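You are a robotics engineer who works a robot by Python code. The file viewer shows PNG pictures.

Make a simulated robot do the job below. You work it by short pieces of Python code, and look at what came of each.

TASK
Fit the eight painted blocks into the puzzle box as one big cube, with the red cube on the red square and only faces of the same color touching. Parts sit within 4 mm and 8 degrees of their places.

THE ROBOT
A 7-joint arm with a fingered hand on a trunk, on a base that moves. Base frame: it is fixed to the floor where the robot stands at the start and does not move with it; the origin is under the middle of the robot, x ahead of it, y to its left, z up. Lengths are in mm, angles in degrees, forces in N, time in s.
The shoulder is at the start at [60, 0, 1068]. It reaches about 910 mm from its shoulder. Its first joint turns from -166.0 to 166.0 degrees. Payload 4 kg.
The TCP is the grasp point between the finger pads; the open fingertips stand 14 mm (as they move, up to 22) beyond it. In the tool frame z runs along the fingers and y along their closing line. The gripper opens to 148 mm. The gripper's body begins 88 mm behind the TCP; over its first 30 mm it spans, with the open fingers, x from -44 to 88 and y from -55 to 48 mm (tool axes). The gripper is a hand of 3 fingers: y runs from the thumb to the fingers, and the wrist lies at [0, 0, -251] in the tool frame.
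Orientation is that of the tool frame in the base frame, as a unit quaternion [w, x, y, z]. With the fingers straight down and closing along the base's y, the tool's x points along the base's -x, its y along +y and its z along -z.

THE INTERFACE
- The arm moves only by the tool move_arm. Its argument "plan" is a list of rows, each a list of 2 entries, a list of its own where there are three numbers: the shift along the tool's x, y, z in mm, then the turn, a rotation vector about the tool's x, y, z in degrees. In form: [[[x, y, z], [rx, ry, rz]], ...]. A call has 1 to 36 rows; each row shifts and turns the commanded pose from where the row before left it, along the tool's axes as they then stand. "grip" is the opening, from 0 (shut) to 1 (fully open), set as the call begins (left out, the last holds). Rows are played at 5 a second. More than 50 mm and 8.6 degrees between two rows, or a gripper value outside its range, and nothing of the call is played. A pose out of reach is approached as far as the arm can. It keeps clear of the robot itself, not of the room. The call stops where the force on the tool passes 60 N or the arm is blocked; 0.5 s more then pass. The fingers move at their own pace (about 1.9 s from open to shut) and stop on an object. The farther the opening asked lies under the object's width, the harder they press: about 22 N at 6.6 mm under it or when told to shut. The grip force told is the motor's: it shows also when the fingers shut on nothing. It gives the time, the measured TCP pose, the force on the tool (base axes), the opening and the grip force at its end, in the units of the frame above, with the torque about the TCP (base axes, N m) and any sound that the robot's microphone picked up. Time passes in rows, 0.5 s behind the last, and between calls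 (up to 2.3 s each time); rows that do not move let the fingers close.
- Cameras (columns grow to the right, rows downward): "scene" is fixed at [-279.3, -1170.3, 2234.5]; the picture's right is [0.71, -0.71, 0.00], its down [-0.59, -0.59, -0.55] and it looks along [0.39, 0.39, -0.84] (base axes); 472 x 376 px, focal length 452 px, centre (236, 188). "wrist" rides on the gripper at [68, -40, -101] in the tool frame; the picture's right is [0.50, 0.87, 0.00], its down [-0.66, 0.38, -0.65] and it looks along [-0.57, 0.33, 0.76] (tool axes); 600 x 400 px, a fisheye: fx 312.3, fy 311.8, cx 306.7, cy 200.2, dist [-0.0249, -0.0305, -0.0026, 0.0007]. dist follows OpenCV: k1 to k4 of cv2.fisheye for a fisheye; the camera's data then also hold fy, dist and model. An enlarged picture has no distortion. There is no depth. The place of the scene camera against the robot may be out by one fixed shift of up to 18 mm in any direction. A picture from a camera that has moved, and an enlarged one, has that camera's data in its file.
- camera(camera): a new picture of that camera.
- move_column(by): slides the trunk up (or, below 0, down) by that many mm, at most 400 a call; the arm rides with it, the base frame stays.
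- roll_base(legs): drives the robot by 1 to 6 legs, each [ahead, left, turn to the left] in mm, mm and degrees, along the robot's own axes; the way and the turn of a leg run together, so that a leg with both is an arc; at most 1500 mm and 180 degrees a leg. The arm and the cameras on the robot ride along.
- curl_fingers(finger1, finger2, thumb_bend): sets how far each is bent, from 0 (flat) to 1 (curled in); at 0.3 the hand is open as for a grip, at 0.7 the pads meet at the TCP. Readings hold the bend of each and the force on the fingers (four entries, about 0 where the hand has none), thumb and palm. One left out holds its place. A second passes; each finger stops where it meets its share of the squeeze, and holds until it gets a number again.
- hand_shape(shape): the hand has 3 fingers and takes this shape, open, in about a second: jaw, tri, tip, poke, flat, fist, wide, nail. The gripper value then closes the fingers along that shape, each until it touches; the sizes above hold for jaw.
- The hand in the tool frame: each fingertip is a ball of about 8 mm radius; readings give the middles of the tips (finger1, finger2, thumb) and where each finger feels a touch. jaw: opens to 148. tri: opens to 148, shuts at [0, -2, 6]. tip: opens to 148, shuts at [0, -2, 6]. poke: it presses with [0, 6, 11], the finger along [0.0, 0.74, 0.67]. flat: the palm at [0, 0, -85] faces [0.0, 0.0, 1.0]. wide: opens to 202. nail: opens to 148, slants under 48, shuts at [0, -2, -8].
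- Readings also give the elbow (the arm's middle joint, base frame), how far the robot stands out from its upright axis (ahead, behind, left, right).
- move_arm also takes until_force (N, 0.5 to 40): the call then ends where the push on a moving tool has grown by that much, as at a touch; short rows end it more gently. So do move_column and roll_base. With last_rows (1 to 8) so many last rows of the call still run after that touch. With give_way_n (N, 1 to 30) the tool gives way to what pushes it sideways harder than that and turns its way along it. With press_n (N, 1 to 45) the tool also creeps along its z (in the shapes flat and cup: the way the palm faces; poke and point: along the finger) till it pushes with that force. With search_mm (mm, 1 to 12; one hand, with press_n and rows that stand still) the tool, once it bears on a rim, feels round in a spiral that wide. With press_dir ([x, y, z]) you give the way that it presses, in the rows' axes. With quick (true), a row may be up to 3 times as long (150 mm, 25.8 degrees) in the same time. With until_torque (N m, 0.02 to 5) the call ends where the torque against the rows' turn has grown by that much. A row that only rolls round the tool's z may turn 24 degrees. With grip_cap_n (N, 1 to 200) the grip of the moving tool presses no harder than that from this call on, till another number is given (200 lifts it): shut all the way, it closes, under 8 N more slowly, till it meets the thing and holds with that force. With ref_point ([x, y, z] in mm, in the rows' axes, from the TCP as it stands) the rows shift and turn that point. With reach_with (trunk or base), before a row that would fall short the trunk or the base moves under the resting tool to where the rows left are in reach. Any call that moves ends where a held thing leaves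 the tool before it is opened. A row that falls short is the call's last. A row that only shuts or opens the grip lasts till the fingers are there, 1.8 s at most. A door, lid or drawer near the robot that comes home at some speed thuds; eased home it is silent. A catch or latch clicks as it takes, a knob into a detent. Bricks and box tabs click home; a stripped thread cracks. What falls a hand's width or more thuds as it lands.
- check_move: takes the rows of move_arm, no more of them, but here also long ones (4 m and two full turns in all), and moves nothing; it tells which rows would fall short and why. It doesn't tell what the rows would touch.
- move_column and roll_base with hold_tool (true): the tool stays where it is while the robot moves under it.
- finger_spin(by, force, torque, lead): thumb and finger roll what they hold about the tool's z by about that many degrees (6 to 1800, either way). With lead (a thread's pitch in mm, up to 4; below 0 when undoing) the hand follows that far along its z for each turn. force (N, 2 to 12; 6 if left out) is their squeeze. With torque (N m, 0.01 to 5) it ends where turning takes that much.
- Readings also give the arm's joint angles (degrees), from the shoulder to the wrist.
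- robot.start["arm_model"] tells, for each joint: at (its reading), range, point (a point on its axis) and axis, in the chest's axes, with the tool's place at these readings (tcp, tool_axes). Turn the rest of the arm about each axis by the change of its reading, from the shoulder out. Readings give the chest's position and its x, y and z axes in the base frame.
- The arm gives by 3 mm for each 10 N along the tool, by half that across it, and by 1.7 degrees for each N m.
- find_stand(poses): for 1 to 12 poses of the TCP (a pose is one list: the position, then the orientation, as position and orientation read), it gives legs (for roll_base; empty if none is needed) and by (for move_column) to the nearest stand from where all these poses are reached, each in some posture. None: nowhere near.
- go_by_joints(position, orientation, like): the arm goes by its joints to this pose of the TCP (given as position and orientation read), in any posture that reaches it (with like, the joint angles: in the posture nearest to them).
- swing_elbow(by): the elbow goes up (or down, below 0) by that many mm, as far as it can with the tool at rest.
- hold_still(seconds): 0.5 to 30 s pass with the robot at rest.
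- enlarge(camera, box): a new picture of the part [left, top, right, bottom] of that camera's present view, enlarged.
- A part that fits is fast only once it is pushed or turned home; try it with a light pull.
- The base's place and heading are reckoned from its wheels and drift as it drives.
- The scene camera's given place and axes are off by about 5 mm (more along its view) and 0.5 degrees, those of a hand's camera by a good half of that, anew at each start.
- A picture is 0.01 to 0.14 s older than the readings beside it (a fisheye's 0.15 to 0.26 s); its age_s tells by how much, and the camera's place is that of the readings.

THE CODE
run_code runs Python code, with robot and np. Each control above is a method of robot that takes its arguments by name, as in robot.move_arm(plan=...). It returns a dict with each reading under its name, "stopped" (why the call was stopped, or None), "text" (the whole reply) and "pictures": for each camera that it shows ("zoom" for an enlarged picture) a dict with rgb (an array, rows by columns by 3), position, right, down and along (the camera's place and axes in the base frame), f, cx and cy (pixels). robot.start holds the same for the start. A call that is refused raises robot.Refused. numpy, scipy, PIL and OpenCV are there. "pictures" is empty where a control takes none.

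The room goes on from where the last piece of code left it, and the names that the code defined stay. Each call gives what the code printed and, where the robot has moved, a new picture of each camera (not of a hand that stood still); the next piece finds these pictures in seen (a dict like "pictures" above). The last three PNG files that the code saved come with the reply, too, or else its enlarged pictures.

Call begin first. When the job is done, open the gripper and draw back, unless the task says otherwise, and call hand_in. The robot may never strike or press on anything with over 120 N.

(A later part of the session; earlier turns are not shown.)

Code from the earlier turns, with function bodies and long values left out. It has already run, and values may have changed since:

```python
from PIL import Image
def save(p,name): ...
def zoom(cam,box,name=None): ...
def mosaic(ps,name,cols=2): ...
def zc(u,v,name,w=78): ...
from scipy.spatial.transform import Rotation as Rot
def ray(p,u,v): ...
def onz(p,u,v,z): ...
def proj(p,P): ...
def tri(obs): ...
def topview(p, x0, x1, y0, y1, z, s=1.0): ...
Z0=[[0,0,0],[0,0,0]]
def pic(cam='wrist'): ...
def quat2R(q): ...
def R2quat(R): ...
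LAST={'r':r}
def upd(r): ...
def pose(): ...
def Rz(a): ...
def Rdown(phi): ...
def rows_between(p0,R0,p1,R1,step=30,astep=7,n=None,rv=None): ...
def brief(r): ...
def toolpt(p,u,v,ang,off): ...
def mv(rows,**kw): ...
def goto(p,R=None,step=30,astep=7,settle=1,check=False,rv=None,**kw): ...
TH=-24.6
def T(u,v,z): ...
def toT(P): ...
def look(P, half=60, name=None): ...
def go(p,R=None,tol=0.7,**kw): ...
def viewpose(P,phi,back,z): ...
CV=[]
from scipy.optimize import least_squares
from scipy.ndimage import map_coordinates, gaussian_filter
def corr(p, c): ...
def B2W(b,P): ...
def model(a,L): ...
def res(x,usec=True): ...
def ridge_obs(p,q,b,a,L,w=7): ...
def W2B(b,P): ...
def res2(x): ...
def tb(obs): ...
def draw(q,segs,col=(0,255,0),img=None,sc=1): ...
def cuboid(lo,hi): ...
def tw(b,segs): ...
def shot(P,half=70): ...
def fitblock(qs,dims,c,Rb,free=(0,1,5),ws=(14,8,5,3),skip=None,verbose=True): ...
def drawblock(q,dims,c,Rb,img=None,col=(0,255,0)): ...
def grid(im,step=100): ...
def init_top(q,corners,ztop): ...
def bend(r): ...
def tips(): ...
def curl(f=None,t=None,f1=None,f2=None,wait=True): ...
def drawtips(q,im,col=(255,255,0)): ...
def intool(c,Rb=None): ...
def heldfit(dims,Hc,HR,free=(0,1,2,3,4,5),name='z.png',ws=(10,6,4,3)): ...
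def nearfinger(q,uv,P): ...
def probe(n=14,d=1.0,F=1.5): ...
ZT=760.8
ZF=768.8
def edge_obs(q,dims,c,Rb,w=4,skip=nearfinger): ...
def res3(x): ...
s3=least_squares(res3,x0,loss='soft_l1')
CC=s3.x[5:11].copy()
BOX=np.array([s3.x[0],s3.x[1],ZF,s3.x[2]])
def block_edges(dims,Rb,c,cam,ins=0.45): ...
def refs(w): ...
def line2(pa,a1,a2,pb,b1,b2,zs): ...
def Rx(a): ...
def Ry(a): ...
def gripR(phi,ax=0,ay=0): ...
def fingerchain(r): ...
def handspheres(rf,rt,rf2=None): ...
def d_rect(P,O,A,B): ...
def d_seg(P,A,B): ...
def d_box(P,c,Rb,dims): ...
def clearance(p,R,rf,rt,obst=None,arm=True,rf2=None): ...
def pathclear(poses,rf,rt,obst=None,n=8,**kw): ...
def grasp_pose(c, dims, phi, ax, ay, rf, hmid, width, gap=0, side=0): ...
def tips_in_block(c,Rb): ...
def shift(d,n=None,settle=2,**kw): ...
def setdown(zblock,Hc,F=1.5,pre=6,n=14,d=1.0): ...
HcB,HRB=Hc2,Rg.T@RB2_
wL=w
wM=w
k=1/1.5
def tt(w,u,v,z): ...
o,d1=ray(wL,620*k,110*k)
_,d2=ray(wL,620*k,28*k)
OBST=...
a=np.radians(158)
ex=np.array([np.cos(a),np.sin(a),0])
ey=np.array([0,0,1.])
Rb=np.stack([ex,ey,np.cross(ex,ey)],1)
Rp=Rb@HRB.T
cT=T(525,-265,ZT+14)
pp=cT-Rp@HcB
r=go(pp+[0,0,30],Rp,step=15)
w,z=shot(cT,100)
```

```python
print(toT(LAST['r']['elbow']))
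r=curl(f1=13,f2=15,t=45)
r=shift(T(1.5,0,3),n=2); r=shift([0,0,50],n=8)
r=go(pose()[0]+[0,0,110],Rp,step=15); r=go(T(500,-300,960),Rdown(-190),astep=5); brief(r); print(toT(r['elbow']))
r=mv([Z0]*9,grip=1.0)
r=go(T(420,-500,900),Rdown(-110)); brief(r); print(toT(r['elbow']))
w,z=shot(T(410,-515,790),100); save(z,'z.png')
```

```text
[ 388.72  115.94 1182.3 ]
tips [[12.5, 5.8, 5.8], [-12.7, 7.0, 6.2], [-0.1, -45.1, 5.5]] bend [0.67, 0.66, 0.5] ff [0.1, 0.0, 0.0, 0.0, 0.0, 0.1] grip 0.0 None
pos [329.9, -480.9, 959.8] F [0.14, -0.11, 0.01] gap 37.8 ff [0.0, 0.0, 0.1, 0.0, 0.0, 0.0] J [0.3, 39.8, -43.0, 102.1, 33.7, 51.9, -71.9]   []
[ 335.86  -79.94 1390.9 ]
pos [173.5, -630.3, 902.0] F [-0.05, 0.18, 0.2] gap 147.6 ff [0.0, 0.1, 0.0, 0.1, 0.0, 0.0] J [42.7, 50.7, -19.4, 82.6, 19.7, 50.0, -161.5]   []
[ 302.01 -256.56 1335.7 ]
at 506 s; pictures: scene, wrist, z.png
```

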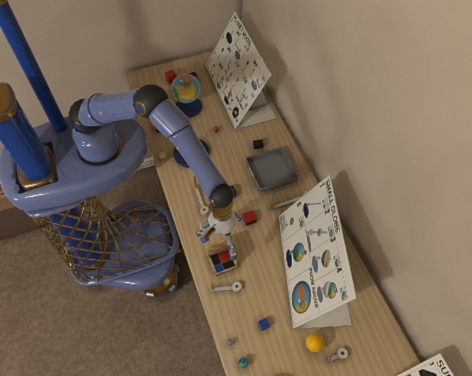

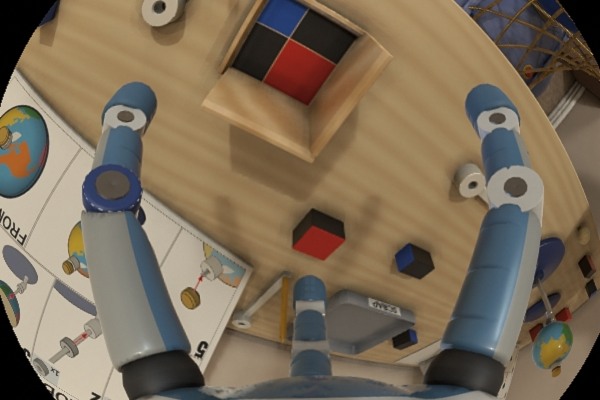

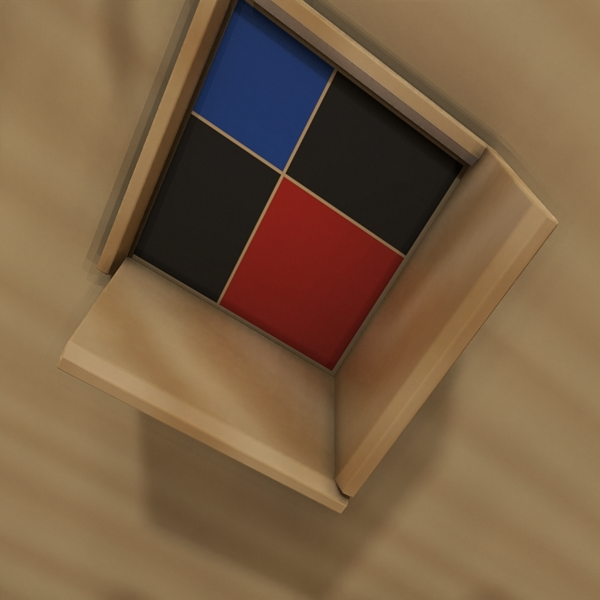

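```python
def fitfloor(q,b):
    b=np.array(b,float)
    for w_ in(25,12,7):
        ob=ridge_obs(q,q,b,41.9,69.5,w_)
        f=lambda x:np.array([W2B([x[0],x[1],ZF,x[2]],onz(q,uv[0],uv[1],ZF))[ax]+41.9 for ax,uv in ob])
        so=least_squares(f,b[[0,1,3]],loss='cauchy',f_scale=0.5); b=np.array([so.x[0],so.x[1],ZF,so.x[2]])
    print('floor fit',b,len(ob),round(float(np.std(so.fun)),2)); return b
Xc=onz(z,284,173,ZF); Xr=onz(z,333,371,ZF); d=Xr-Xc; yaw=np.degrees(np.arctan2(d[1],d[0]))-45
BOXN=fitfloor(z,[Xr[0],Xr[1],ZF,yaw]); print(toT(BOXN[:3]))
CQ=[corr(corr(p,CC),s3.x[16+6*i:22+6*i]) for i,p in enumerate(CV)]
def seg_obs(q,segsW,w,occl=None,n=10,skip=nearfinger,thr=0.35):
    im=gaussian_filter(np.sqrt(np.asarray(q['rgb']).astype(float)),(1,1,0)); out=[]
    for si,(A,B) in enumerate(segsW):
        for t in np.linspace(0.08,0.92,n):
            P=A+(B-A)*t
            if occl is not None and occl(q['position'],P): continue
            uv=proj(q,np.array([P,P+(B-A)*0.02])); d=uv[1]-uv[0]; d/=np.linalg.norm(d); nn=np.array([-d[1],d[0]])
            if not(w<uv[0,0]<im.shape[1]-w and w<uv[0,1]<im.shape[0]-w) or (skip and skip(q,uv[0],P)): continue
            ss=np.arange(-w-1,w+1.01,0.5)
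            pr=np.mean([[map_coordinates(im[...,ch],(uv[0]+k*d+ss[:,None]*nn)[:,::-1].T,order=1) for ch in range(3)] for k in(-3,-1,1,3)],0)
            g=np.linalg.norm(pr[:,4:]-pr[:,:-4],axis=0); sm=ss[2:-2]; i=np.argmax(g*(1-0.3*(sm/w)**2))
            if g[i]<thr: continue
            lo,hi=max(i-2,0),i+3; m=(g[lo:hi]**2*sm[lo:hi]).sum()/(g[lo:hi]**2).sum()
            out.append((si,t,nn,uv[0]+m*nn))
    return out
def boxsegs(g):
    xo,H,ro,h,ye,xe,Hc_=g
    S_=[((xo,ye,H),(xo,xo,H)),((xe,xo,H),(1,xo,H)),            # outer top edges of walls
        ((ro,ro,h),(ro,1,h)),((-71,ro,h),(xo,ro,h)),            # outer top edges of rims
        ((1,ye,h+2),(1,ye,Hc_)),((xe,1,h+2),(xe,1,Hc_)),((xe,xo,h+2),(xe,xo,H)),((xo,ye,h+2),(xo,ye,H))]
    return [(np.array(a,float),np.array(b,float)) for a,b in S_]
PARTS=[((1,-71,-8),(7,7,67)),((-77,1,-8),(1,7,67))]
PLACED={}
def occl_box(b,extra=()):
    def f(cam,P):
        o=W2B(b,cam); e=W2B(b,P); d=e-o
        for lo,hi in list(PARTS)+list(extra):
            lo=np.array(lo)+0.8;hi=np.array(hi)-0.8
            t1=(lo-o)/d;t2=(hi-o)/d; tn=np.minimum(t1,t2).max(); tf=np.maximum(t1,t2).min()
            if tn<tf and tn<0.995 and tf>0: return True
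        return False
    return f
g=np.array([6.7,70,-77,8,-71,-77,67.])
for w_ in(6,4,3):
    ob=[seg_obs(q,tw(BOX,boxsegs(g)),w_,occl_box(BOX)) for q in CQ]
    def f(x):
        S_=tw(BOX,boxsegs(x)); return np.array([(proj(q,S_[si][0]+(S_[si][1]-S_[si][0])*t)[0]-U)@nn for q,o in zip(CQ,ob) for si,t,nn,U in o]+[x[6]-67])
    so=least_squares(f,g,loss='cauchy'); g=so.x; print(g,np.median(np.abs(so.fun)))
G=g
mosaic([draw(CQ[i],tw(BOX,boxsegs(G))) for i in(1,4,7)]+[draw(z,tw(BOXN,boxsegs(G)))],'m.png',2)
```

```text
floor fit [ 192.15 -628.42  768.8   -21.71] 30 0.01
[ 436.31 -491.4   768.8 ]
[  6.76  70.34 -77.32   6.47 -71.02 -77.15  67.  ] 0.6065707123723926
[  6.79  70.29 -77.34   6.43 -71.05 -77.14  67.  ] 0.5701897207365869
[  6.8   70.24 -77.34   6.44 -71.05 -77.13  67.  ] 0.5385774548320449
at 506 s; pictures: m.png
```

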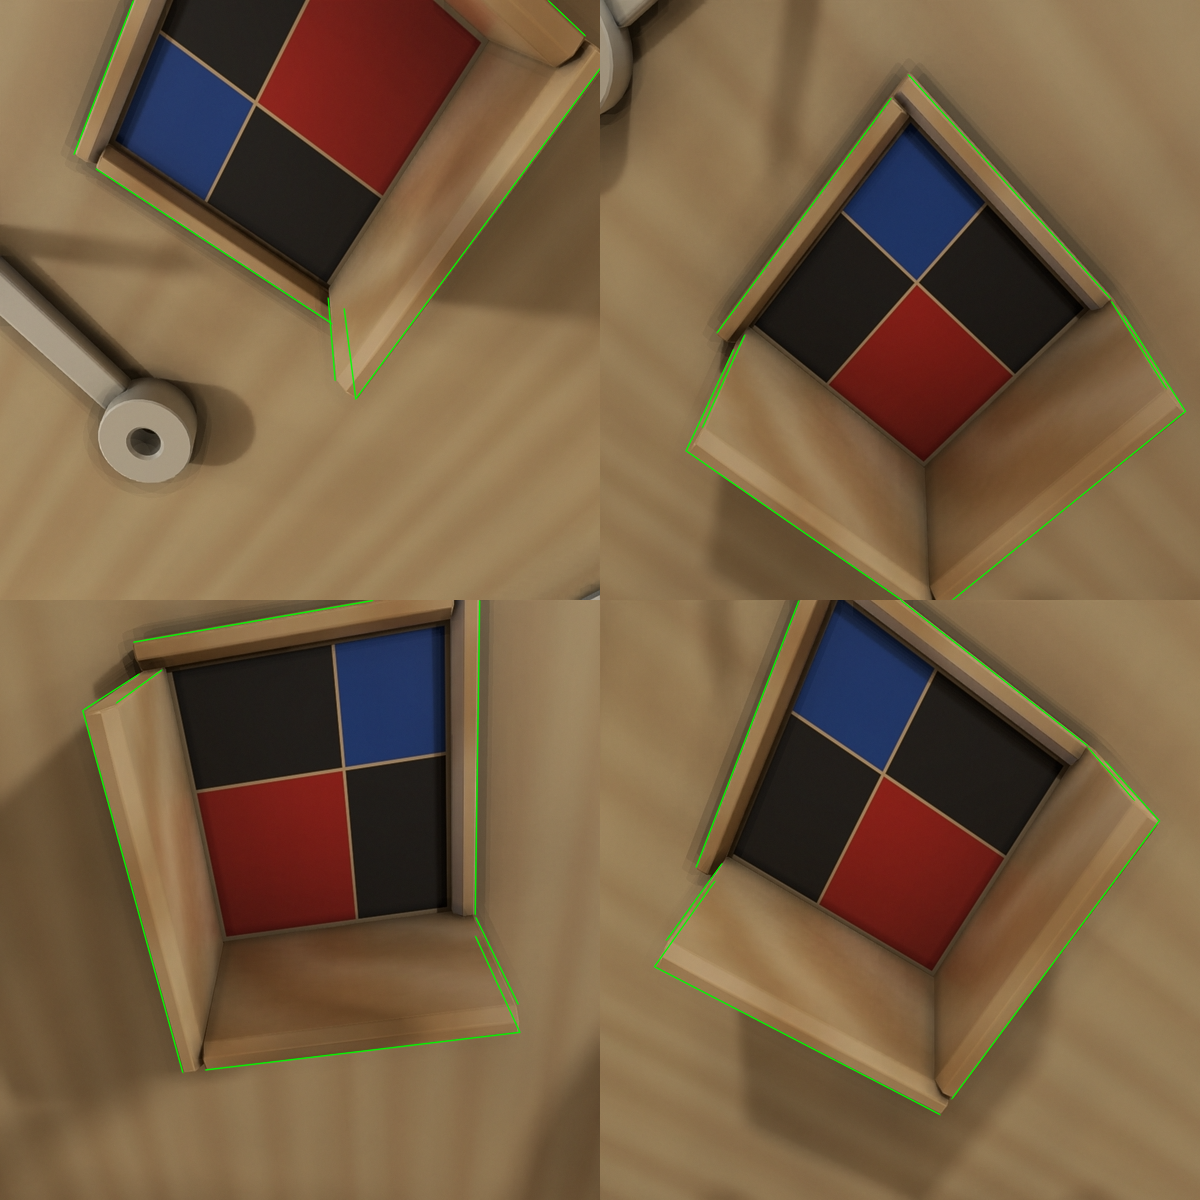

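```python
def fitbox(qs,b,ws=(12,7,4,3),extra=(),verbose=True):
    b=np.array(b,float); S0=boxsegs(G)
    for w_ in ws:
        ob=[seg_obs(q,tw(b,S0),w_,occl_box(b,extra)) for q in qs]
        def f(x):
            S_=tw([x[0],x[1],ZF,x[2]],S0); return np.array([(proj(q,S_[si][0]+(S_[si][1]-S_[si][0])*t)[0]-U)@nn*(1 if si<4 else 0.4) for q,o in zip(qs,ob) for si,t,nn,U in o])
        so=least_squares(f,b[[0,1,3]],loss='cauchy',f_scale=max(1,w_/4)); b=np.array([so.x[0],so.x[1],ZF,so.x[2]])
    if verbose: print('box fit',b,len(so.fun),round(float(np.median(np.abs(so.fun))),2))
    return b
fitbox([z],BOXN+[1,-1,0,0.5]); BOX0=BOX.copy(); BOX=BOXN
r=go(T(430,-400,1040),Rdown(-140)); r=go(T(420,0,1060),Rdown(-150)); r=go(T(370,380,1040),Rdown(-145)); brief(r); print(toT(r['elbow']))
r=go(T(390,400,940),Rdown(-145)); brief(r)
wa,za=shot(T(460,424,782),60); _,zb=shot(T(551,382,782),60); _,zc_=shot(T(340,360,782),60)
mosaic([za,zb,zc_],'m.png',3)
```

```text
box fit [ 192.05 -628.3   768.8   -21.87] 68 0.42
pos [493.3, 191.9, 1041.1] F [-0.11, 0.26, 0.05] gap 147.6 ff [0.1, 0.0, 0.0, 0.0, 0.1, 0.1] J [-54.2, 32.7, 4.7, 85.0, -3.1, 62.5, 0.8]   []
[ 220.43  116.21 1409.6 ]
pos [520.9, 201.6, 941.7] F [0.14, 0.09, -0.01] gap 147.6 ff [0.0, 0.0, 0.1, 0.0, 0.0, 0.0] J [-55.1, 44.6, 2.6, 82.7, -2.4, 52.4, 0.1]   []
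at 524 s; pictures: scene, wrist, m.png
```

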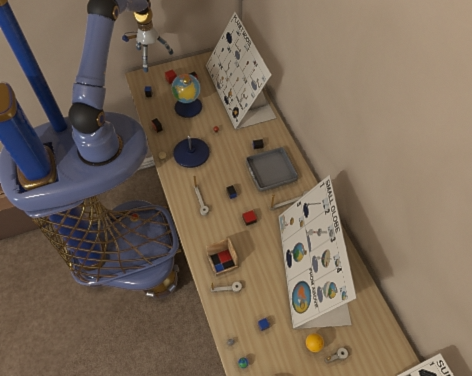

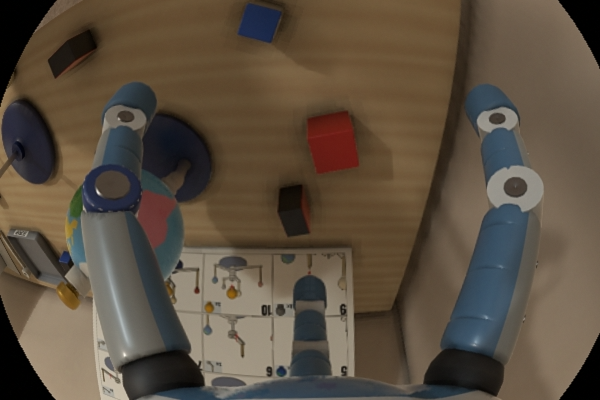

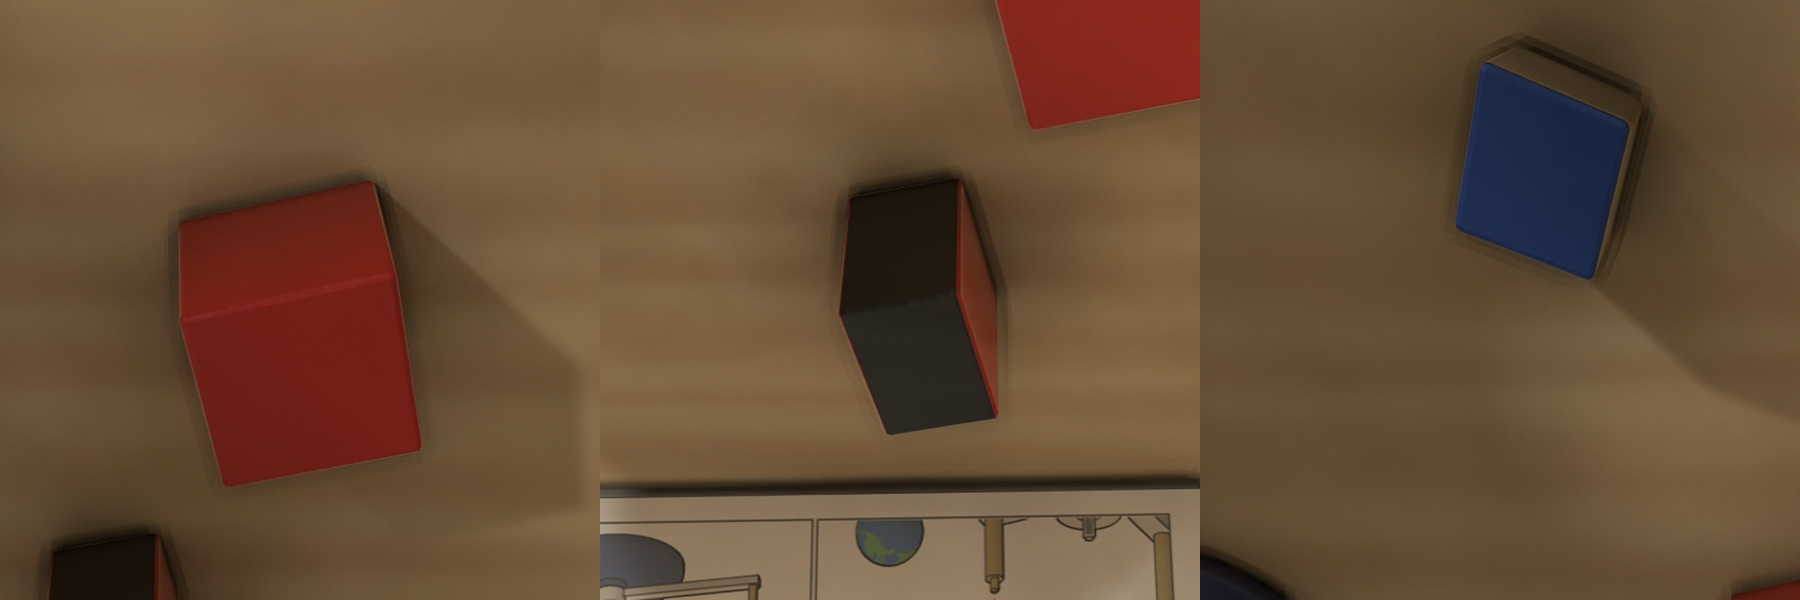

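```python
c,yaw=init_top(za,[(182,320),(395,273),(422,450),(226,488)],ZT+42); c[2]=ZT+21
cR,RR=fitblock([za],(42,42,42),c,Rz(yaw),ws=(8,5,3)); print(toT(cR))
c,yaw=init_top(zb,[(240,316),(357,293),(398,416),(288,435)],ZT+42); c[2]=ZT+21
cP2,RP2=fitblock([zb],(28,42,42),c,Rz(yaw),ws=(8,5,3)); print(toT(cP2))
c,yaw=init_top(zc_,[(283,62),(431,122),(393,280),(255,229)],ZT+42); c[2]=ZT+21
cB1,RB1_=fitblock([zc_],(28,28,42),c,Rz(yaw),ws=(6,4,3)); print(toT(cB1))
print('table left edge',toT(onz(wa,459,40,ZT)),toT(onz(wa,395,308,ZT)),'wall corner',toT(onz(wa,399,312,ZT-5)),'sign',toT(onz(wa,352,249,ZT)),toT(onz(wa,185,248,ZT)),'gbase',toT(onz(wa,211,160,ZT+5)),toT(onz(wa,170,113,ZT+5)),'RB1',toT(onz(wa,72,54,ZT+21)))
print('globe',toT(tri([(wa,125,227),(wL,620/1.5,110/1.5)])[0]),'knob',toT(tri([(wa,68,295),(wL,607/1.5,143/1.5)])[0]))
mosaic([drawblock(za,(42,42,42),cR,RR),drawblock(zb,(28,42,42),cP2,RP2),drawblock(zc_,(28,28,42),cB1,RB1_)],'m.png',3)
```

```text
sides [40.5, 40.5, 40.7, 40.2] c [592.94 193.91 802.8 ] yaw 78.6
fit c [592.75 193.77 781.8 ] ypr [77.94  0.    0.  ] n 63 med 0.4
[458.28 422.93 781.8 ]
sides [26.5, 39.5, 26.5, 39.2] c [657.91 120.83 802.8 ] yaw 79.2
fit c [657.65 120.59 781.8 ] ypr [78.28  0.    0.  ] n 75 med 0.42
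[547.76 383.41 781.8 ]
sides [27.2, 27.2, 27.3, 27.3] c [459.75 189.18 802.8 ] yaw 46.2
fit c [459.6  189.05 781.8 ] ypr [44.23  0.    0.  ] n 81 med 0.69
[339.19 363.22 781.8 ]
table left edge [349.04 545.1  760.8 ] [821.69 562.18 760.8 ] wall corner [849.17 577.71 755.8 ] sign [641.53 459.9  760.8 ] [641.97 216.27 760.8 ] gbase [487.28 293.04 765.8 ] [426.72 257.7  765.8 ] RB1 [330.96 156.48 781.8 ]
globe [488.62 230.54 870.  ] knob [489.27 196.71 951.34]
at 524 s; pictures: m.png
```

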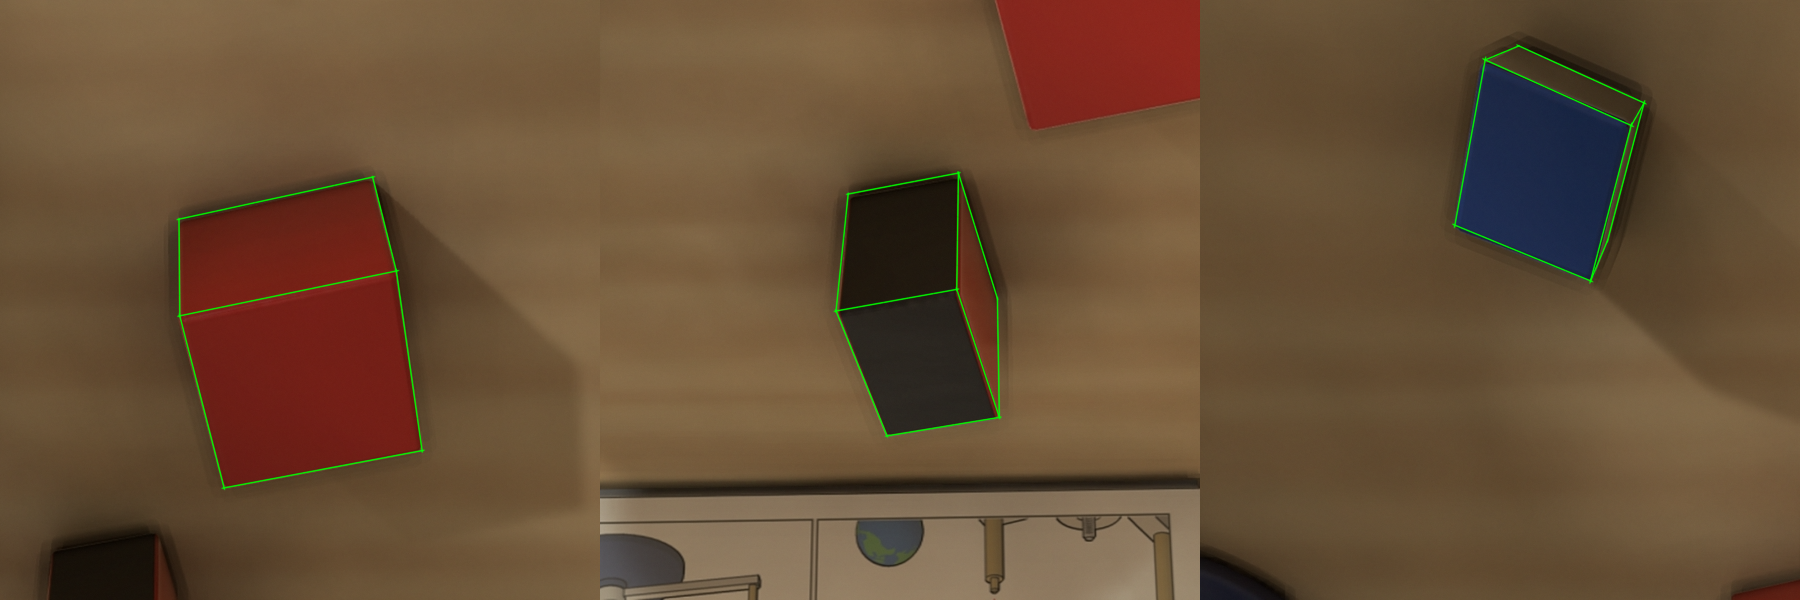

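```python
OBST.update({'globe':lambda P:np.minimum(d_seg(P,T(488,230,875),T(488,230,875))-60,d_seg(P,T(488,230,875),T(489,195,960))-18),
 'gbase':lambda P:d_box(P,T(488,230,765),Rz(TH),(125,125,14)),'lwall':lambda P:545-toT(P)[:,1],
 'RB2':lambda P:d_box(P,cP2,RP2,(28,42,42)),'BB1':lambda P:d_box(P,cB1,RB1_,(28,28,42))})
def yawof(R): return Rot.from_matrix(R).as_euler('ZYX',degrees=True)[0]
def preshape(rf,rt):
    r=curl(f=rf,t=rt)
    for i in range(5):
        t=tips()
        if abs(np.hypot(*t[0,:2])-rf)<3 and abs(np.hypot(*t[1,:2])-rf)<3 and abs(-t[2,1]-rt)<3.5: break
        upd(robot.hold_still(seconds=0.8))
    print('tips',tips().tolist())
def approach(c,Rb,dims,phi,width,rf,depth,ax=0,ay=0,side=0,hover=45):
    # phi: thumb direction; depth: tips' middle under the block's top
    hm=dims[2]/2-depth; dphi=phi-yawof(Rb)
    pg,Rg=grasp_pose(c,dims,phi,ax,ay,rf,hm,width,gap=4.5,side=side)
    r=go(pg+[0,0,hover],Rg,step=15)
    w,z1=shot(c,80); c,Rb=fitblock([z1],dims,c,Rb,skip=nearfinger,ws=(20,14,8,5,3)); im1=drawtips(z1,drawblock(z1,dims,c,Rb))
    phi=yawof(Rb)+dphi
    pg,Rg=grasp_pose(c,dims,phi,ax,ay,rf,hm,width,gap=4.5,side=side)
    r=go(pg+[0,0,depth+14],Rg,step=10)
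    r=goto(pg,Rg,step=3,settle=3,until_force=2.5); brief(r)
    w,z=shot(c,100); c2,R2=fitblock([z],dims,c,Rb,skip=nearfinger,ws=(14,8,5,3))
    mosaic([im1,drawtips(z,drawblock(z,dims,c2,R2))],'m.png')
    Rt=Rz(phi); p,R=pose(); tb_=(tips()@R.T+p-c2)@Rt
    print('tips in grip frame (x to thumb, y, z from centre)\n',tb_)
    return dict(c=c2,Rb=R2,dims=dims,phi=phi,width=width,hm=hm,side=side,rf=rf)
def closeon(g,lift=30,fg=0.4,cap=7):
    Rt=Rz(g['phi']); p,R=pose(); tb_=(tips()@R.T+p-g['c'])@Rt; fm=tb_[:2].mean(0)
    d=np.array([-(g['width']/2+8+fg)-fm[0], -g['side']-(fm[1]+tb_[2,1])/2, g['hm']-(fm[2]+tb_[2,2])/2]); print('adjust',d)
    assert np.abs(d).max()<9
    shift(Rt@d,n=2,settle=3,grip_cap_n=cap)
    curl(t=g['width']-1)
    w,z=shot(g['c'],100); c3,R3=fitblock([z],g['dims'],g['c'],g['Rb'],skip=nearfinger,ws=(16,10,6,4,3))
    Hc,HR=intool(c3,R3); print('held',Hc,'touch',LAST['r'].get('touch'))
    im=drawtips(z,drawblock(z,g['dims'],c3,R3))
    r=shift([0,0,lift],n=6); brief(r)
    p,R=pose(); w,z=shot(p+R@Hc,100); p,R=pose()
    mosaic([im,drawblock(z,g['dims'],p+R@Hc,R@HR)],'m.png')
    return Hc,HR
phi=77.94+90
pg,Rg=grasp_pose(cR,(42,42,42),phi,0,0,14,15,42,gap=4.5)
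print(pathclear([pose(),(pg+[0,0,45],Rg),(pg,Rg)],14,60))
preshape(14,60)
g=approach(cR,RR,(42,42,42),phi,42,14,6)
```

```text
{'sign2': (687.5, 'fore'), 'sign1': (133.0, 'f21'), 'table': (28.0, 'f10'), 'globe': (86.6, 'palm'), 'gbase': (112.8, 'f21'), 'pole': (293.6, 'fore'), 'pin1': (414.3, 'fore'), 'hub1': (470.4, 'fore'), 'tray': (491.0, 'fore'), 'redball': (326.8, 'f22'), 'RBflat': (618.4, 'fore'), 'lwall': (33.8, 'cam'), 'RB2': (20.9, 'f21'), 'BB1': (67.9, 'th1')}
tips [[15.3, 8.3, 6.0], [-15.4, 9.4, 6.4], [-0.3, -62.9, 6.8]] bend [0.65, 0.65, 0.42] ff [0.1, 0.1, 0.0, 0.0, 0.1, 0.0] grip 0.2 None
tips [[13.8, 7.5, 6.0], [-14.2, 7.5, 6.2], [-0.3, -62.9, 6.8]]
fit c [592.96 193.65 781.8 ] ypr [78.93  0.    0.  ] n 66 med 0.51
pos [617.5, 188.0, 801.7] F [-0.03, -0.06, 0.32] gap 56.8 ff [0.0, 0.1, 0.0, 0.0, 0.1, 0.0] J [-53.5, 73.2, -6.5, 51.7, 7.7, 55.3, 35.3]   []
fit c [592.68 192.71 781.8 ] ypr [78.36  0.    0.  ] n 57 med 0.63
tips in grip frame (x to thumb, y, z from centre)
 [[-32.86 -13.92  14.06]
 [-32.68  14.08  13.78]
 [ 37.62  -0.28  13.04]]
at 539 s; pictures: scene, wrist, m.png
```

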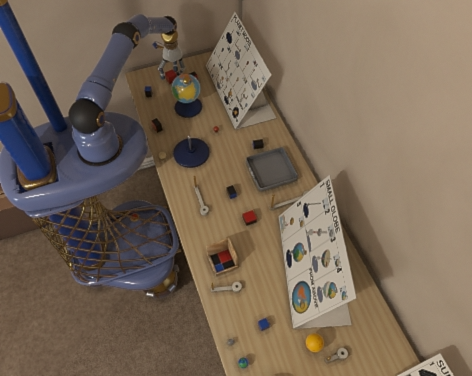

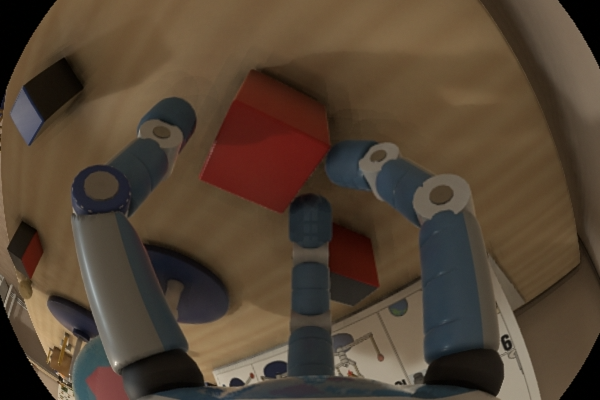

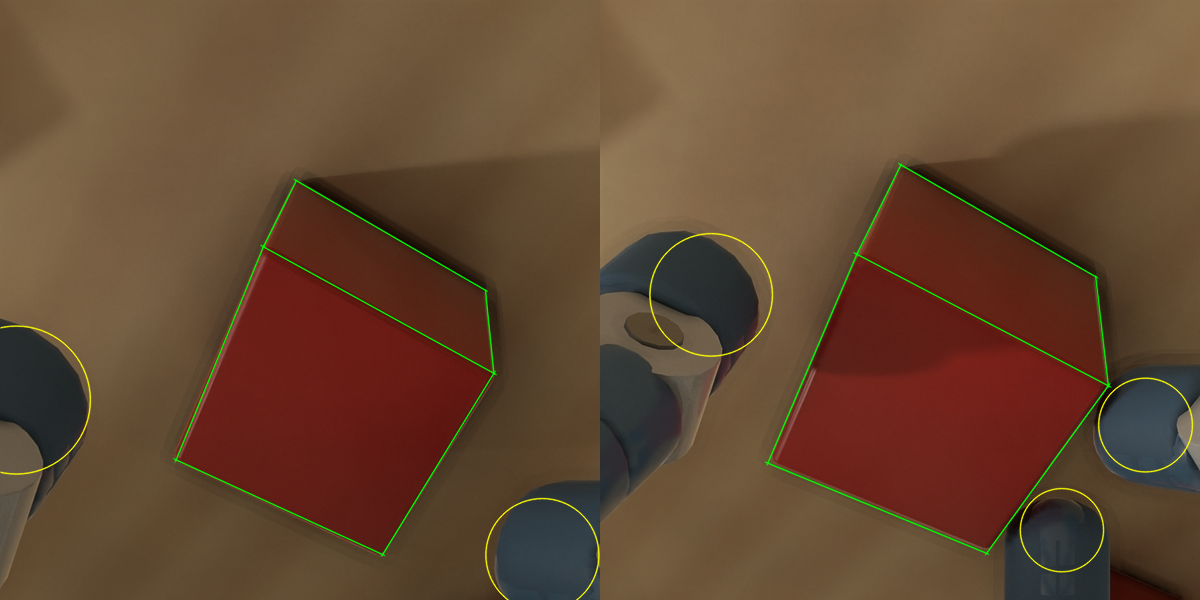

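```python
Hc,HR=closeon(g,cap=8)
p,R=pose()
r=go(T(400,410,1000),R,step=20); r=go(T(370,330,1070),R); r=go(T(400,-100,1070),Rdown(-230)); r=go(T(400,-480,980),Rdown(-300)); brief(r)
r=go(T(380,-530,920),Rdown(BOX[3])); brief(r); print(toT(r['elbow']))
w,z=shot(B2W(BOX,[-35,-35,20]),100); b=fitbox([z],BOX); Image.fromarray(draw(z,tw(b,boxsegs(G)))).save('z.png')
```

```text
adjust [3.37 0.1  1.52]
tips [[12.8, 9.0, 5.4], [-13.4, 10.2, 6.9], [-0.6, -44.1, 6.0]] bend [0.65, 0.65, 0.51] ff [4.4, 4.2, 0.0, 0.1, 8.8, 0.0] grip 8.7 [[13.6, 3.7, 6.2], [-13.0, 3.8, 5.5], [0.3, -38.3, 5.4]]
fit c [596.64 192.57 781.8 ] ypr [80.52  0.    0.  ] n 74 med 0.98
held [ -0.63 -19.29  22.95] touch [[12.5, 3.5, 6.1], [-13.4, 3.8, 5.6], [-0.2, -37.5, 5.8]]
pos [613.8, 189.7, 833.6] F [-0.07, -0.33, -0.58] gap 40.0 ff [4.5, 4.1, 0.0, 0.1, 8.6, 0.0] J [-54.0, 69.1, -6.6, 54.3, 7.4, 56.8, 35.5]   [('touch', [[13.0, 3.7, 6.0], [-13.3, 4.6, 6.1], [0.0, -37.6, 6.2]])]
pos [163.6, -603.8, 980.1] F [-0.02, 0.03, -0.45] gap 39.7 ff [4.4, 4.2, 0.1, 0.0, 8.4, 0.0] J [24.0, 47.3, -49.0, 88.6, 38.8, 62.3, 14.0]   [('touch', [[13.4, 4.0, 6.1], [-12.6, 4.0, 5.7], [-0.1, -37.4, 6.0]])]
pos [123.2, -639.1, 921.0] F [-0.14, -0.08, 0.16] gap 39.7 ff [4.3, 4.3, 0.1, 0.0, 8.7, 0.0] J [27.1, 63.1, -58.8, 81.9, 56.2, 67.0, 83.9]   [('touch', [[12.3, 4.0, 6.8], [-13.2, 4.2, 6.4], [1.1, -37.9, 5.9]])]
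[ 365.55 -221.65 1282.8 ]
box fit [ 192.28 -628.79  768.8   -21.92] 45 0.36
at 570 s; pictures: scene, wrist, m.png, z.png
```

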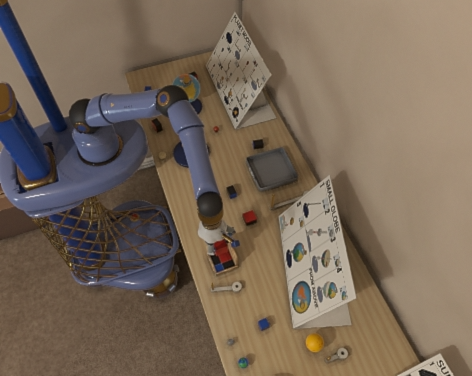

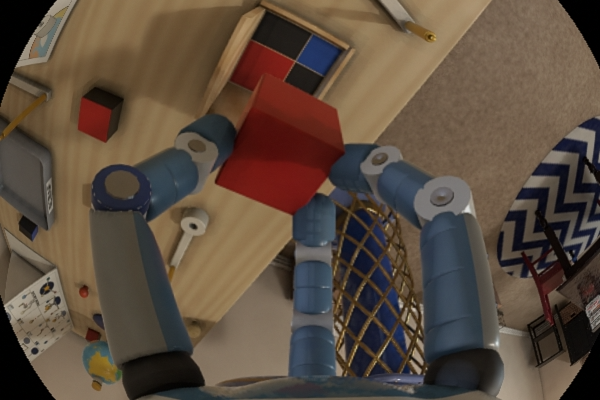

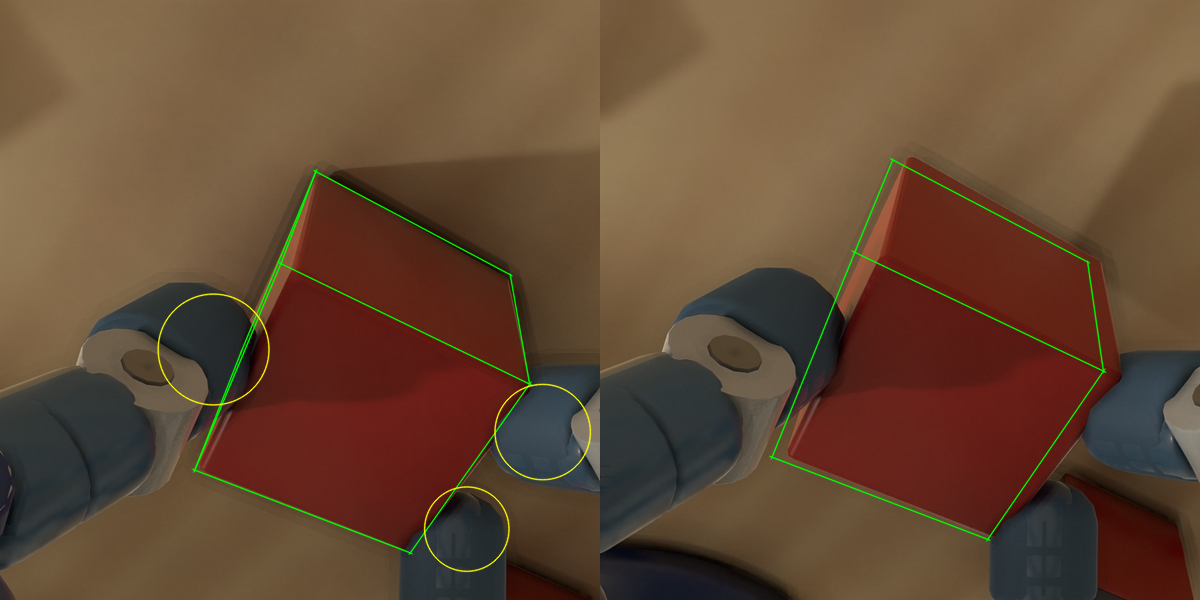

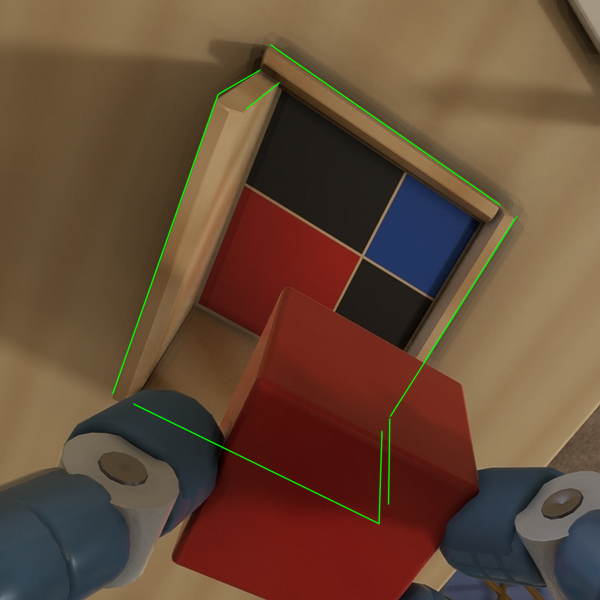

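```python
A_,B_=41.7,27.8
def touchinfo(n=3):
    ts=[]
    for i in range(n):
        r=upd(robot.hold_still(seconds=0.5)); 
        if r.get('touch') and all(t is not None for t in r['touch']): ts.append(r['touch'])
    ts=np.mean(ts,0); print('touch mean',ts.tolist()); return ts
ts=touchinfo()
Hc0=np.array([Hc[0],(ts[:2,1].mean()+ts[2,1])/2,Hc[2]]); HR0=np.round(HR)
Hc,HR=heldfit((A_,A_,A_),Hc0,HR0,ws=(8,5,4,3))
print(HR)
def boxobst(b,blocks={}):
    Rb=Rz(b[3]); mk=lambda lo,hi:(lambda P:d_box(P,B2W(b,(np.array(lo)+hi)/2),Rb,np.array(hi,float)-lo))
    o={'uwall':mk((0.8,-71.1,-8),(6.8,6.8,70.3)),'vwall':mk((-77.2,0.8,-8),(0.8,6.8,70.3)),'frim':mk((-77.2,-77.2,-8),(-71.1,0.8,8)),'rrim':mk((-71.1,-77.2,-8),(6.8,-71.1,8)),'table':lambda P:P[:,2]-ZT}
    hub=T(420,-642,765); o['hub2']=lambda P:d_seg(P,hub,T(342,-622,765))-14
    o['pin2']=lambda P:d_seg(P,T(340,-622,761),T(340,-622,825))-4
    for k,(lo,hi) in blocks.items(): o[k]=mk(lo,hi)
    return o
print('pin2',toT(onz(w,431,37,ZT+60)),toT(onz(w,410,25,ZT+5)))
def place_pose(b,cbox,phibox,Hc,HR):
    Rt=Rdown(b[3]+phibox)@np.round(Rdown(0).T@Rz(yawof(Rdown(0)@HR)//90*90 if False else round(yawof(Rdown(0)@HR)/90)*90),6)
    R=Rt@HR.T
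    return B2W(b,cbox)-R@Hc,R
BOX=b
pp,Rp=place_pose(BOX,[-48,-38,A_/2],0,Hc,HR); print(Rp, W2B(BOX,pp))
print(pathclear([(pp+[0,0,80],Rp),(pp,Rp)],15,47,boxobst(BOX),arm=False), pathclear([(pp+[0,0,80],Rp),(pp,Rp)],19,50,boxobst(BOX),arm=False))
```

```text
touch mean [[13.1, 3.6, 5.833333333333333], [-13.033333333333333, 3.766666666666667, 5.966666666666666], [0.0, -37.53333333333333, 6.2]]
held at [  1.15 -18.47  21.19] rot change [ 1.48  0.86 -0.03]
[[ 1.   -0.   -0.01]
 [-0.   -1.    0.03]
 [-0.01 -0.03 -1.  ]]
pin2 [ 339.67 -616.91  820.8 ] [ 338.14 -618.07  765.8 ]
[[-0.37 -0.93 -0.02]
 [-0.93  0.37  0.02]
 [-0.01  0.03 -1.  ]] [-65.91 -37.16  42.53]
{'uwall': (-0.7, 'th1'), 'vwall': (-0.2, 'f21'), 'frim': (20.5, 'f10'), 'rrim': (27.5, 'f10'), 'table': (35.3, 'th0'), 'hub2': (65.7, 'f10'), 'pin2': (41.5, 'f12')} {'uwall': (-2.2, 'th1'), 'vwall': (-0.0, 'f21'), 'frim': (20.5, 'f10'), 'rrim': (25.8, 'f10'), 'table': (35.2, 'th0'), 'hub2': (63.0, 'f10'), 'pin2': (40.8, 'f12')}
at 572 s; pictures: scene, wrist, z.png
```

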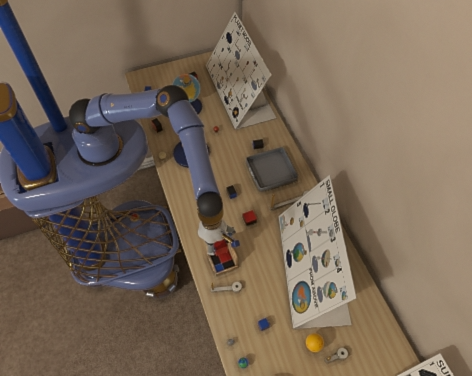

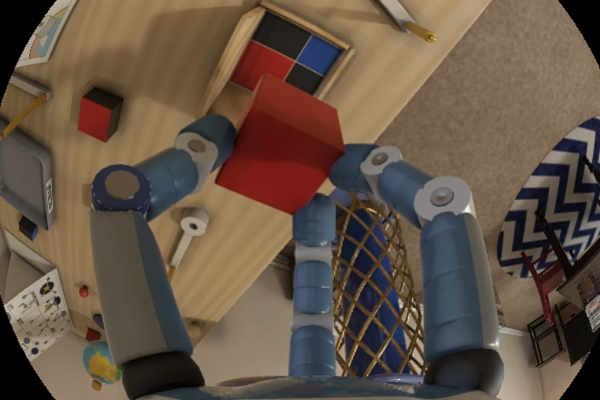

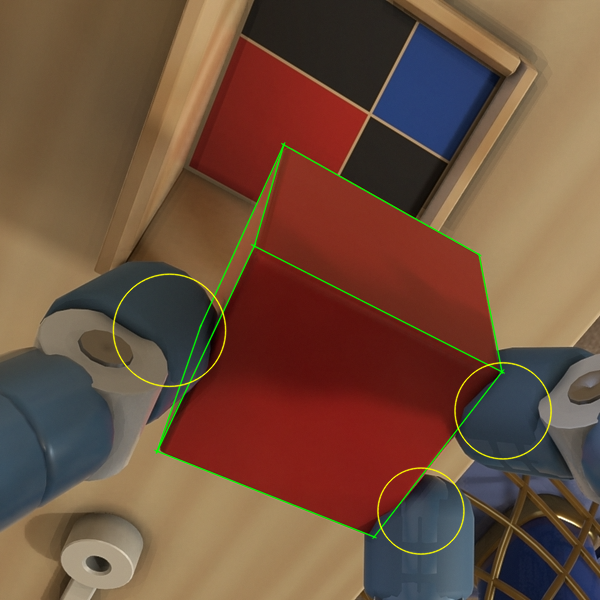

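```python
Hc=np.array([0.3,-17.8,22.7]); HR=np.round(HR)
def place_pose(b,cbox,phibox,Hc,HR,dims=None,tilt=0):
    R=Rdown(b[3]+phibox); Rb0=R@np.round(HR); R=Rb0@HR.T
    p=B2W(b,cbox)-R@Hc
    if tilt:
        R0=Rdown(b[3]+phibox); h=np.abs(np.round(HR)@np.array(dims))/2
        piv=B2W(b,cbox)+R0@np.array([0,h[1],h[2]]); D=R0@Rx(tilt)@R0.T
        p=piv+D@(p-piv); R=D@R
    return p,R
pp,Rp=place_pose(BOX,[-48.3,-42,A_/2],0,Hc,HR,(A_,A_,A_),4); print(W2B(BOX,pp))
print(pathclear([(pp+[0,0,80],Rp),(pp,Rp)],15,46.5,boxobst(BOX),arm=False),'\n', pathclear([(pp+[0,0,80],Rp),(pp,Rp)],19,50,boxobst(BOX),arm=False))
r=go(pp+[0,0,85],Rp,step=15)
r=goto(pp+[0,0,16],Rp,step=4,settle=3,until_force=2.5); brief(r)
def boxview(dims=None,Hc=None,HR=None,extra=(),name='z.png',fit=True,half=140):
    global BOX
    w,z=shot(B2W(BOX,[-35,-35,25]),half); p,R=pose(); ex=list(extra)
    if dims is not None:
        c=W2B(BOX,p+R@Hc); h=np.abs(Rz(BOX[3]).T@R@HR)@np.array(dims)/2; ex.append((c-h-1.5,c+h+1.5))
    b=fitbox([z],BOX,extra=ex) if fit else BOX
    im=draw(z,tw(b,boxsegs(G)))
    if dims is not None:
        im=drawblock(z,dims,p+R@Hc,R@HR,im,(0,255,255)); print('held block in box frame',W2B(b,p+R@Hc),'yaw',round((yawof(R@HR)-b[3]+45)%90-45,1))
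    Image.fromarray(im).save(name); return b,z
b,z=boxview((A_,A_,A_),Hc,HR)
```

```text
[-69.15 -41.7   43.66]
{'uwall': (7.2, 'th1'), 'vwall': (6.9, 'f21'), 'frim': (21.1, 'f10'), 'rrim': (25.8, 'f10'), 'table': (37.1, 'f10'), 'hub2': (61.6, 'f10'), 'pin2': (36.5, 'f12')} 
 {'uwall': (4.8, 'th1'), 'vwall': (6.9, 'f21'), 'frim': (21.0, 'f10'), 'rrim': (24.6, 'f10'), 'table': (37.0, 'f10'), 'hub2': (58.8, 'f10'), 'pin2': (35.9, 'f12')}
pos [112.2, -640.5, 829.2] F [0.09, -0.3, -0.58] gap 39.7 ff [4.3, 4.4, 0.0, 0.1, 8.6, 0.0] J [33.2, 69.5, -50.3, 82.6, 64.1, 57.6, 77.1]   [('touch', [[12.2, 4.8, 6.0], [-13.4, 4.0, 6.1], [-0.2, -38.0, 6.1]])]
box fit [ 191.21 -628.21  768.8   -21.35] 56 0.4
held block in box frame [-49.81 -40.72  39.08] yaw -0.8
at 579 s; pictures: scene, wrist, z.png
```

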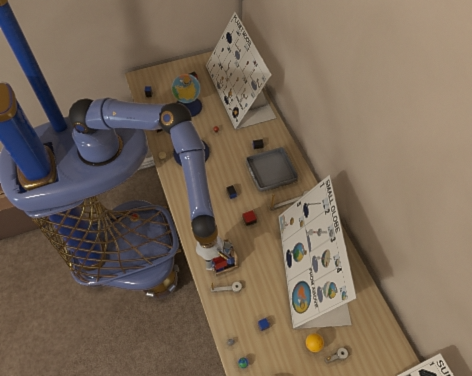

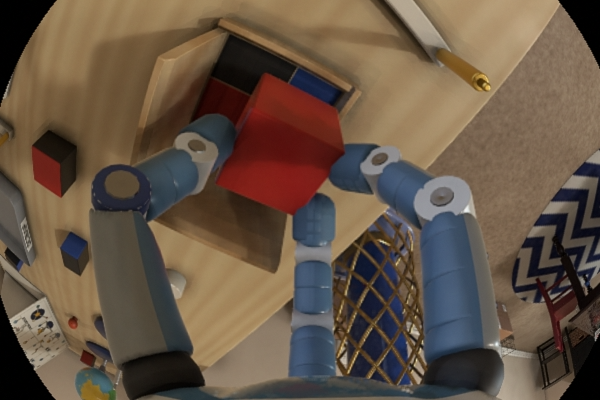

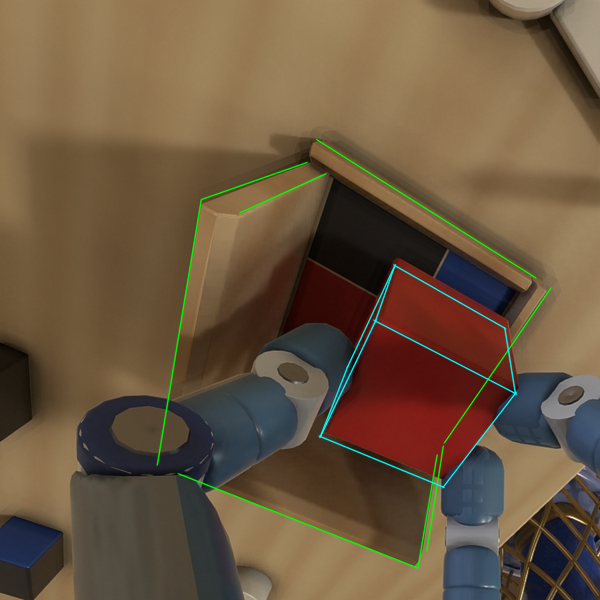

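```python
def bdir(d): return Rz(BOX[3])@np.array(d,float)
r=shift(bdir([1.2,0,0]),n=1)
r=shift([0,0,-22],n=22,settle=0,until_force=2.0); r=upd(robot.hold_still(seconds=0.5)); brief(r)
p,R=pose(); print(W2B(BOX,p+R@Hc))
```

```text
STOPPED: stopped in row 19: the force on the tool changed by as much as was asked; the commanded pose now lies on the row's line, as far along as the tool got
pos [114.4, -641.3, 812.8] F [-0.25, -0.48, 1.14] gap 39.9 ff [4.2, 4.7, 0.0, 0.0, 8.9, 0.1] J [33.1, 71.9, -50.3, 81.8, 66.2, 57.1, 76.5]   [('touch', [[14.0, 3.4, 6.0], [-13.2, 4.2, 5.7], [-0.2, -37.8, 6.4]])]
[-48.26 -41.    22.58]
at 585 s; pictures: scene, wrist
```

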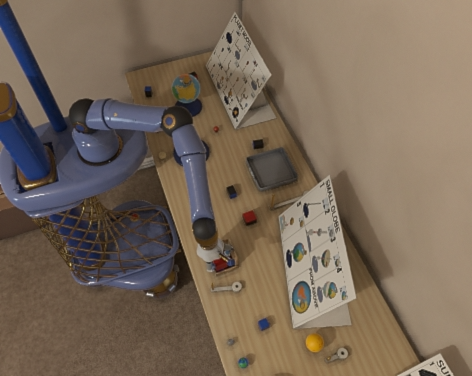

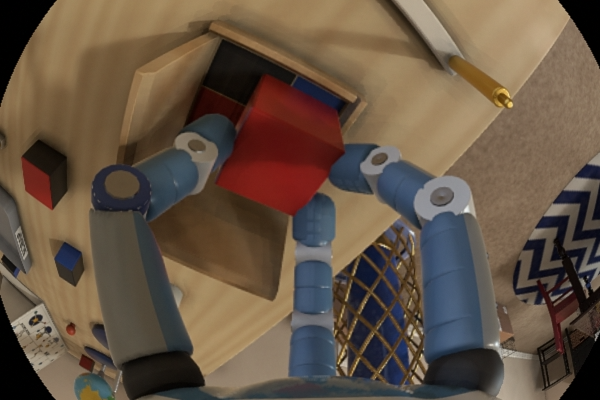

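```python
r=curl(f=20,t=50.5)
r=shift([0,0,20],n=6,until_force=3); brief(r)
r=shift([0,0,70],n=6)
r=mv([Z0]*8,grip=1.0)
def survey(blocks,phi=-5,name='z.png',zz=115,off=(-45,-25),ws=(20,14,8,5,3),half=105):
    # blocks: dict name -> [dims(box axes), centre (box frame), yaw]; refits box and the blocks
    global BOX
    r=go(B2W(BOX,[off[0],off[1],zz]),Rdown(BOX[3]+phi))
    w,z=shot(B2W(BOX,[-35,-35,30]),half)
    ex={k:(np.array(v[1])-np.array(v[0])/2,np.array(v[1])+np.array(v[0])/2) for k,v in blocks.items()}
    BOX=fitbox([z],BOX,ws=(20,12,7,4,3),extra=[(a-1.5,b+1.5) for a,b in ex.values()])
    im=draw(z,tw(BOX,boxsegs(G)))
    for k,v in blocks.items():
        oc=occl_box(BOX,[e for kk,e in ex.items() if kk!=k])
        sk=lambda q,uv,P:nearfinger(q,uv,P) or oc(q['position'],P) or W2B(BOX,P)[2]<9
        try:
            c,Rb=fitblock([z],v[0],B2W(BOX,v[1]),Rz(BOX[3]+v[2]),skip=sk,ws=ws if (len(v)<4) else (5,3),verbose=False)
        except Exception as e: print(k,'no fit'); continue
        v[1]=W2B(BOX,c); v[2]=yawof(Rb)-BOX[3]; im=drawblock(z,v[0],c,Rb,im,(0,255,255))
        print(k,'centre',v[1],'yaw',round(v[2],1),'x',(v[1][0]+np.array([-.5,.5])*v[0][0]).round(1),'y',(v[1][1]+np.array([-.5,.5])*v[0][1]).round(1))
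    mosaic([z,im],name); return z
BL={'R':[(A_,A_,A_),[-46.5,-41,A_/2],0]}
z=survey(BL,phi=-20)
```

```text
tips [[17.6, 9.8, 6.1], [-18.5, 11.2, 5.9], [-0.5, -51.2, 6.1]] bend [0.63, 0.63, 0.47] ff [0.0, 0.0, 0.0, 0.0, 0.1, 0.0] grip 0.0 None
pos [113.0, -641.6, 832.2] F [-0.52, 0.01, -0.08] gap 48.7 ff [0.0, 0.1, 0.0, 0.0, 0.0, 0.1] J [32.6, 69.7, -51.3, 82.7, 64.7, 58.4, 77.0]   []
box fit [ 190.99 -627.99  768.8   -21.8 ] 70 0.4
R centre [-46.86 -43.51  20.85] yaw 1.0 x [-67.7 -26. ] y [-64.4 -22.7]
at 596 s; pictures: scene, wrist, z.png
```

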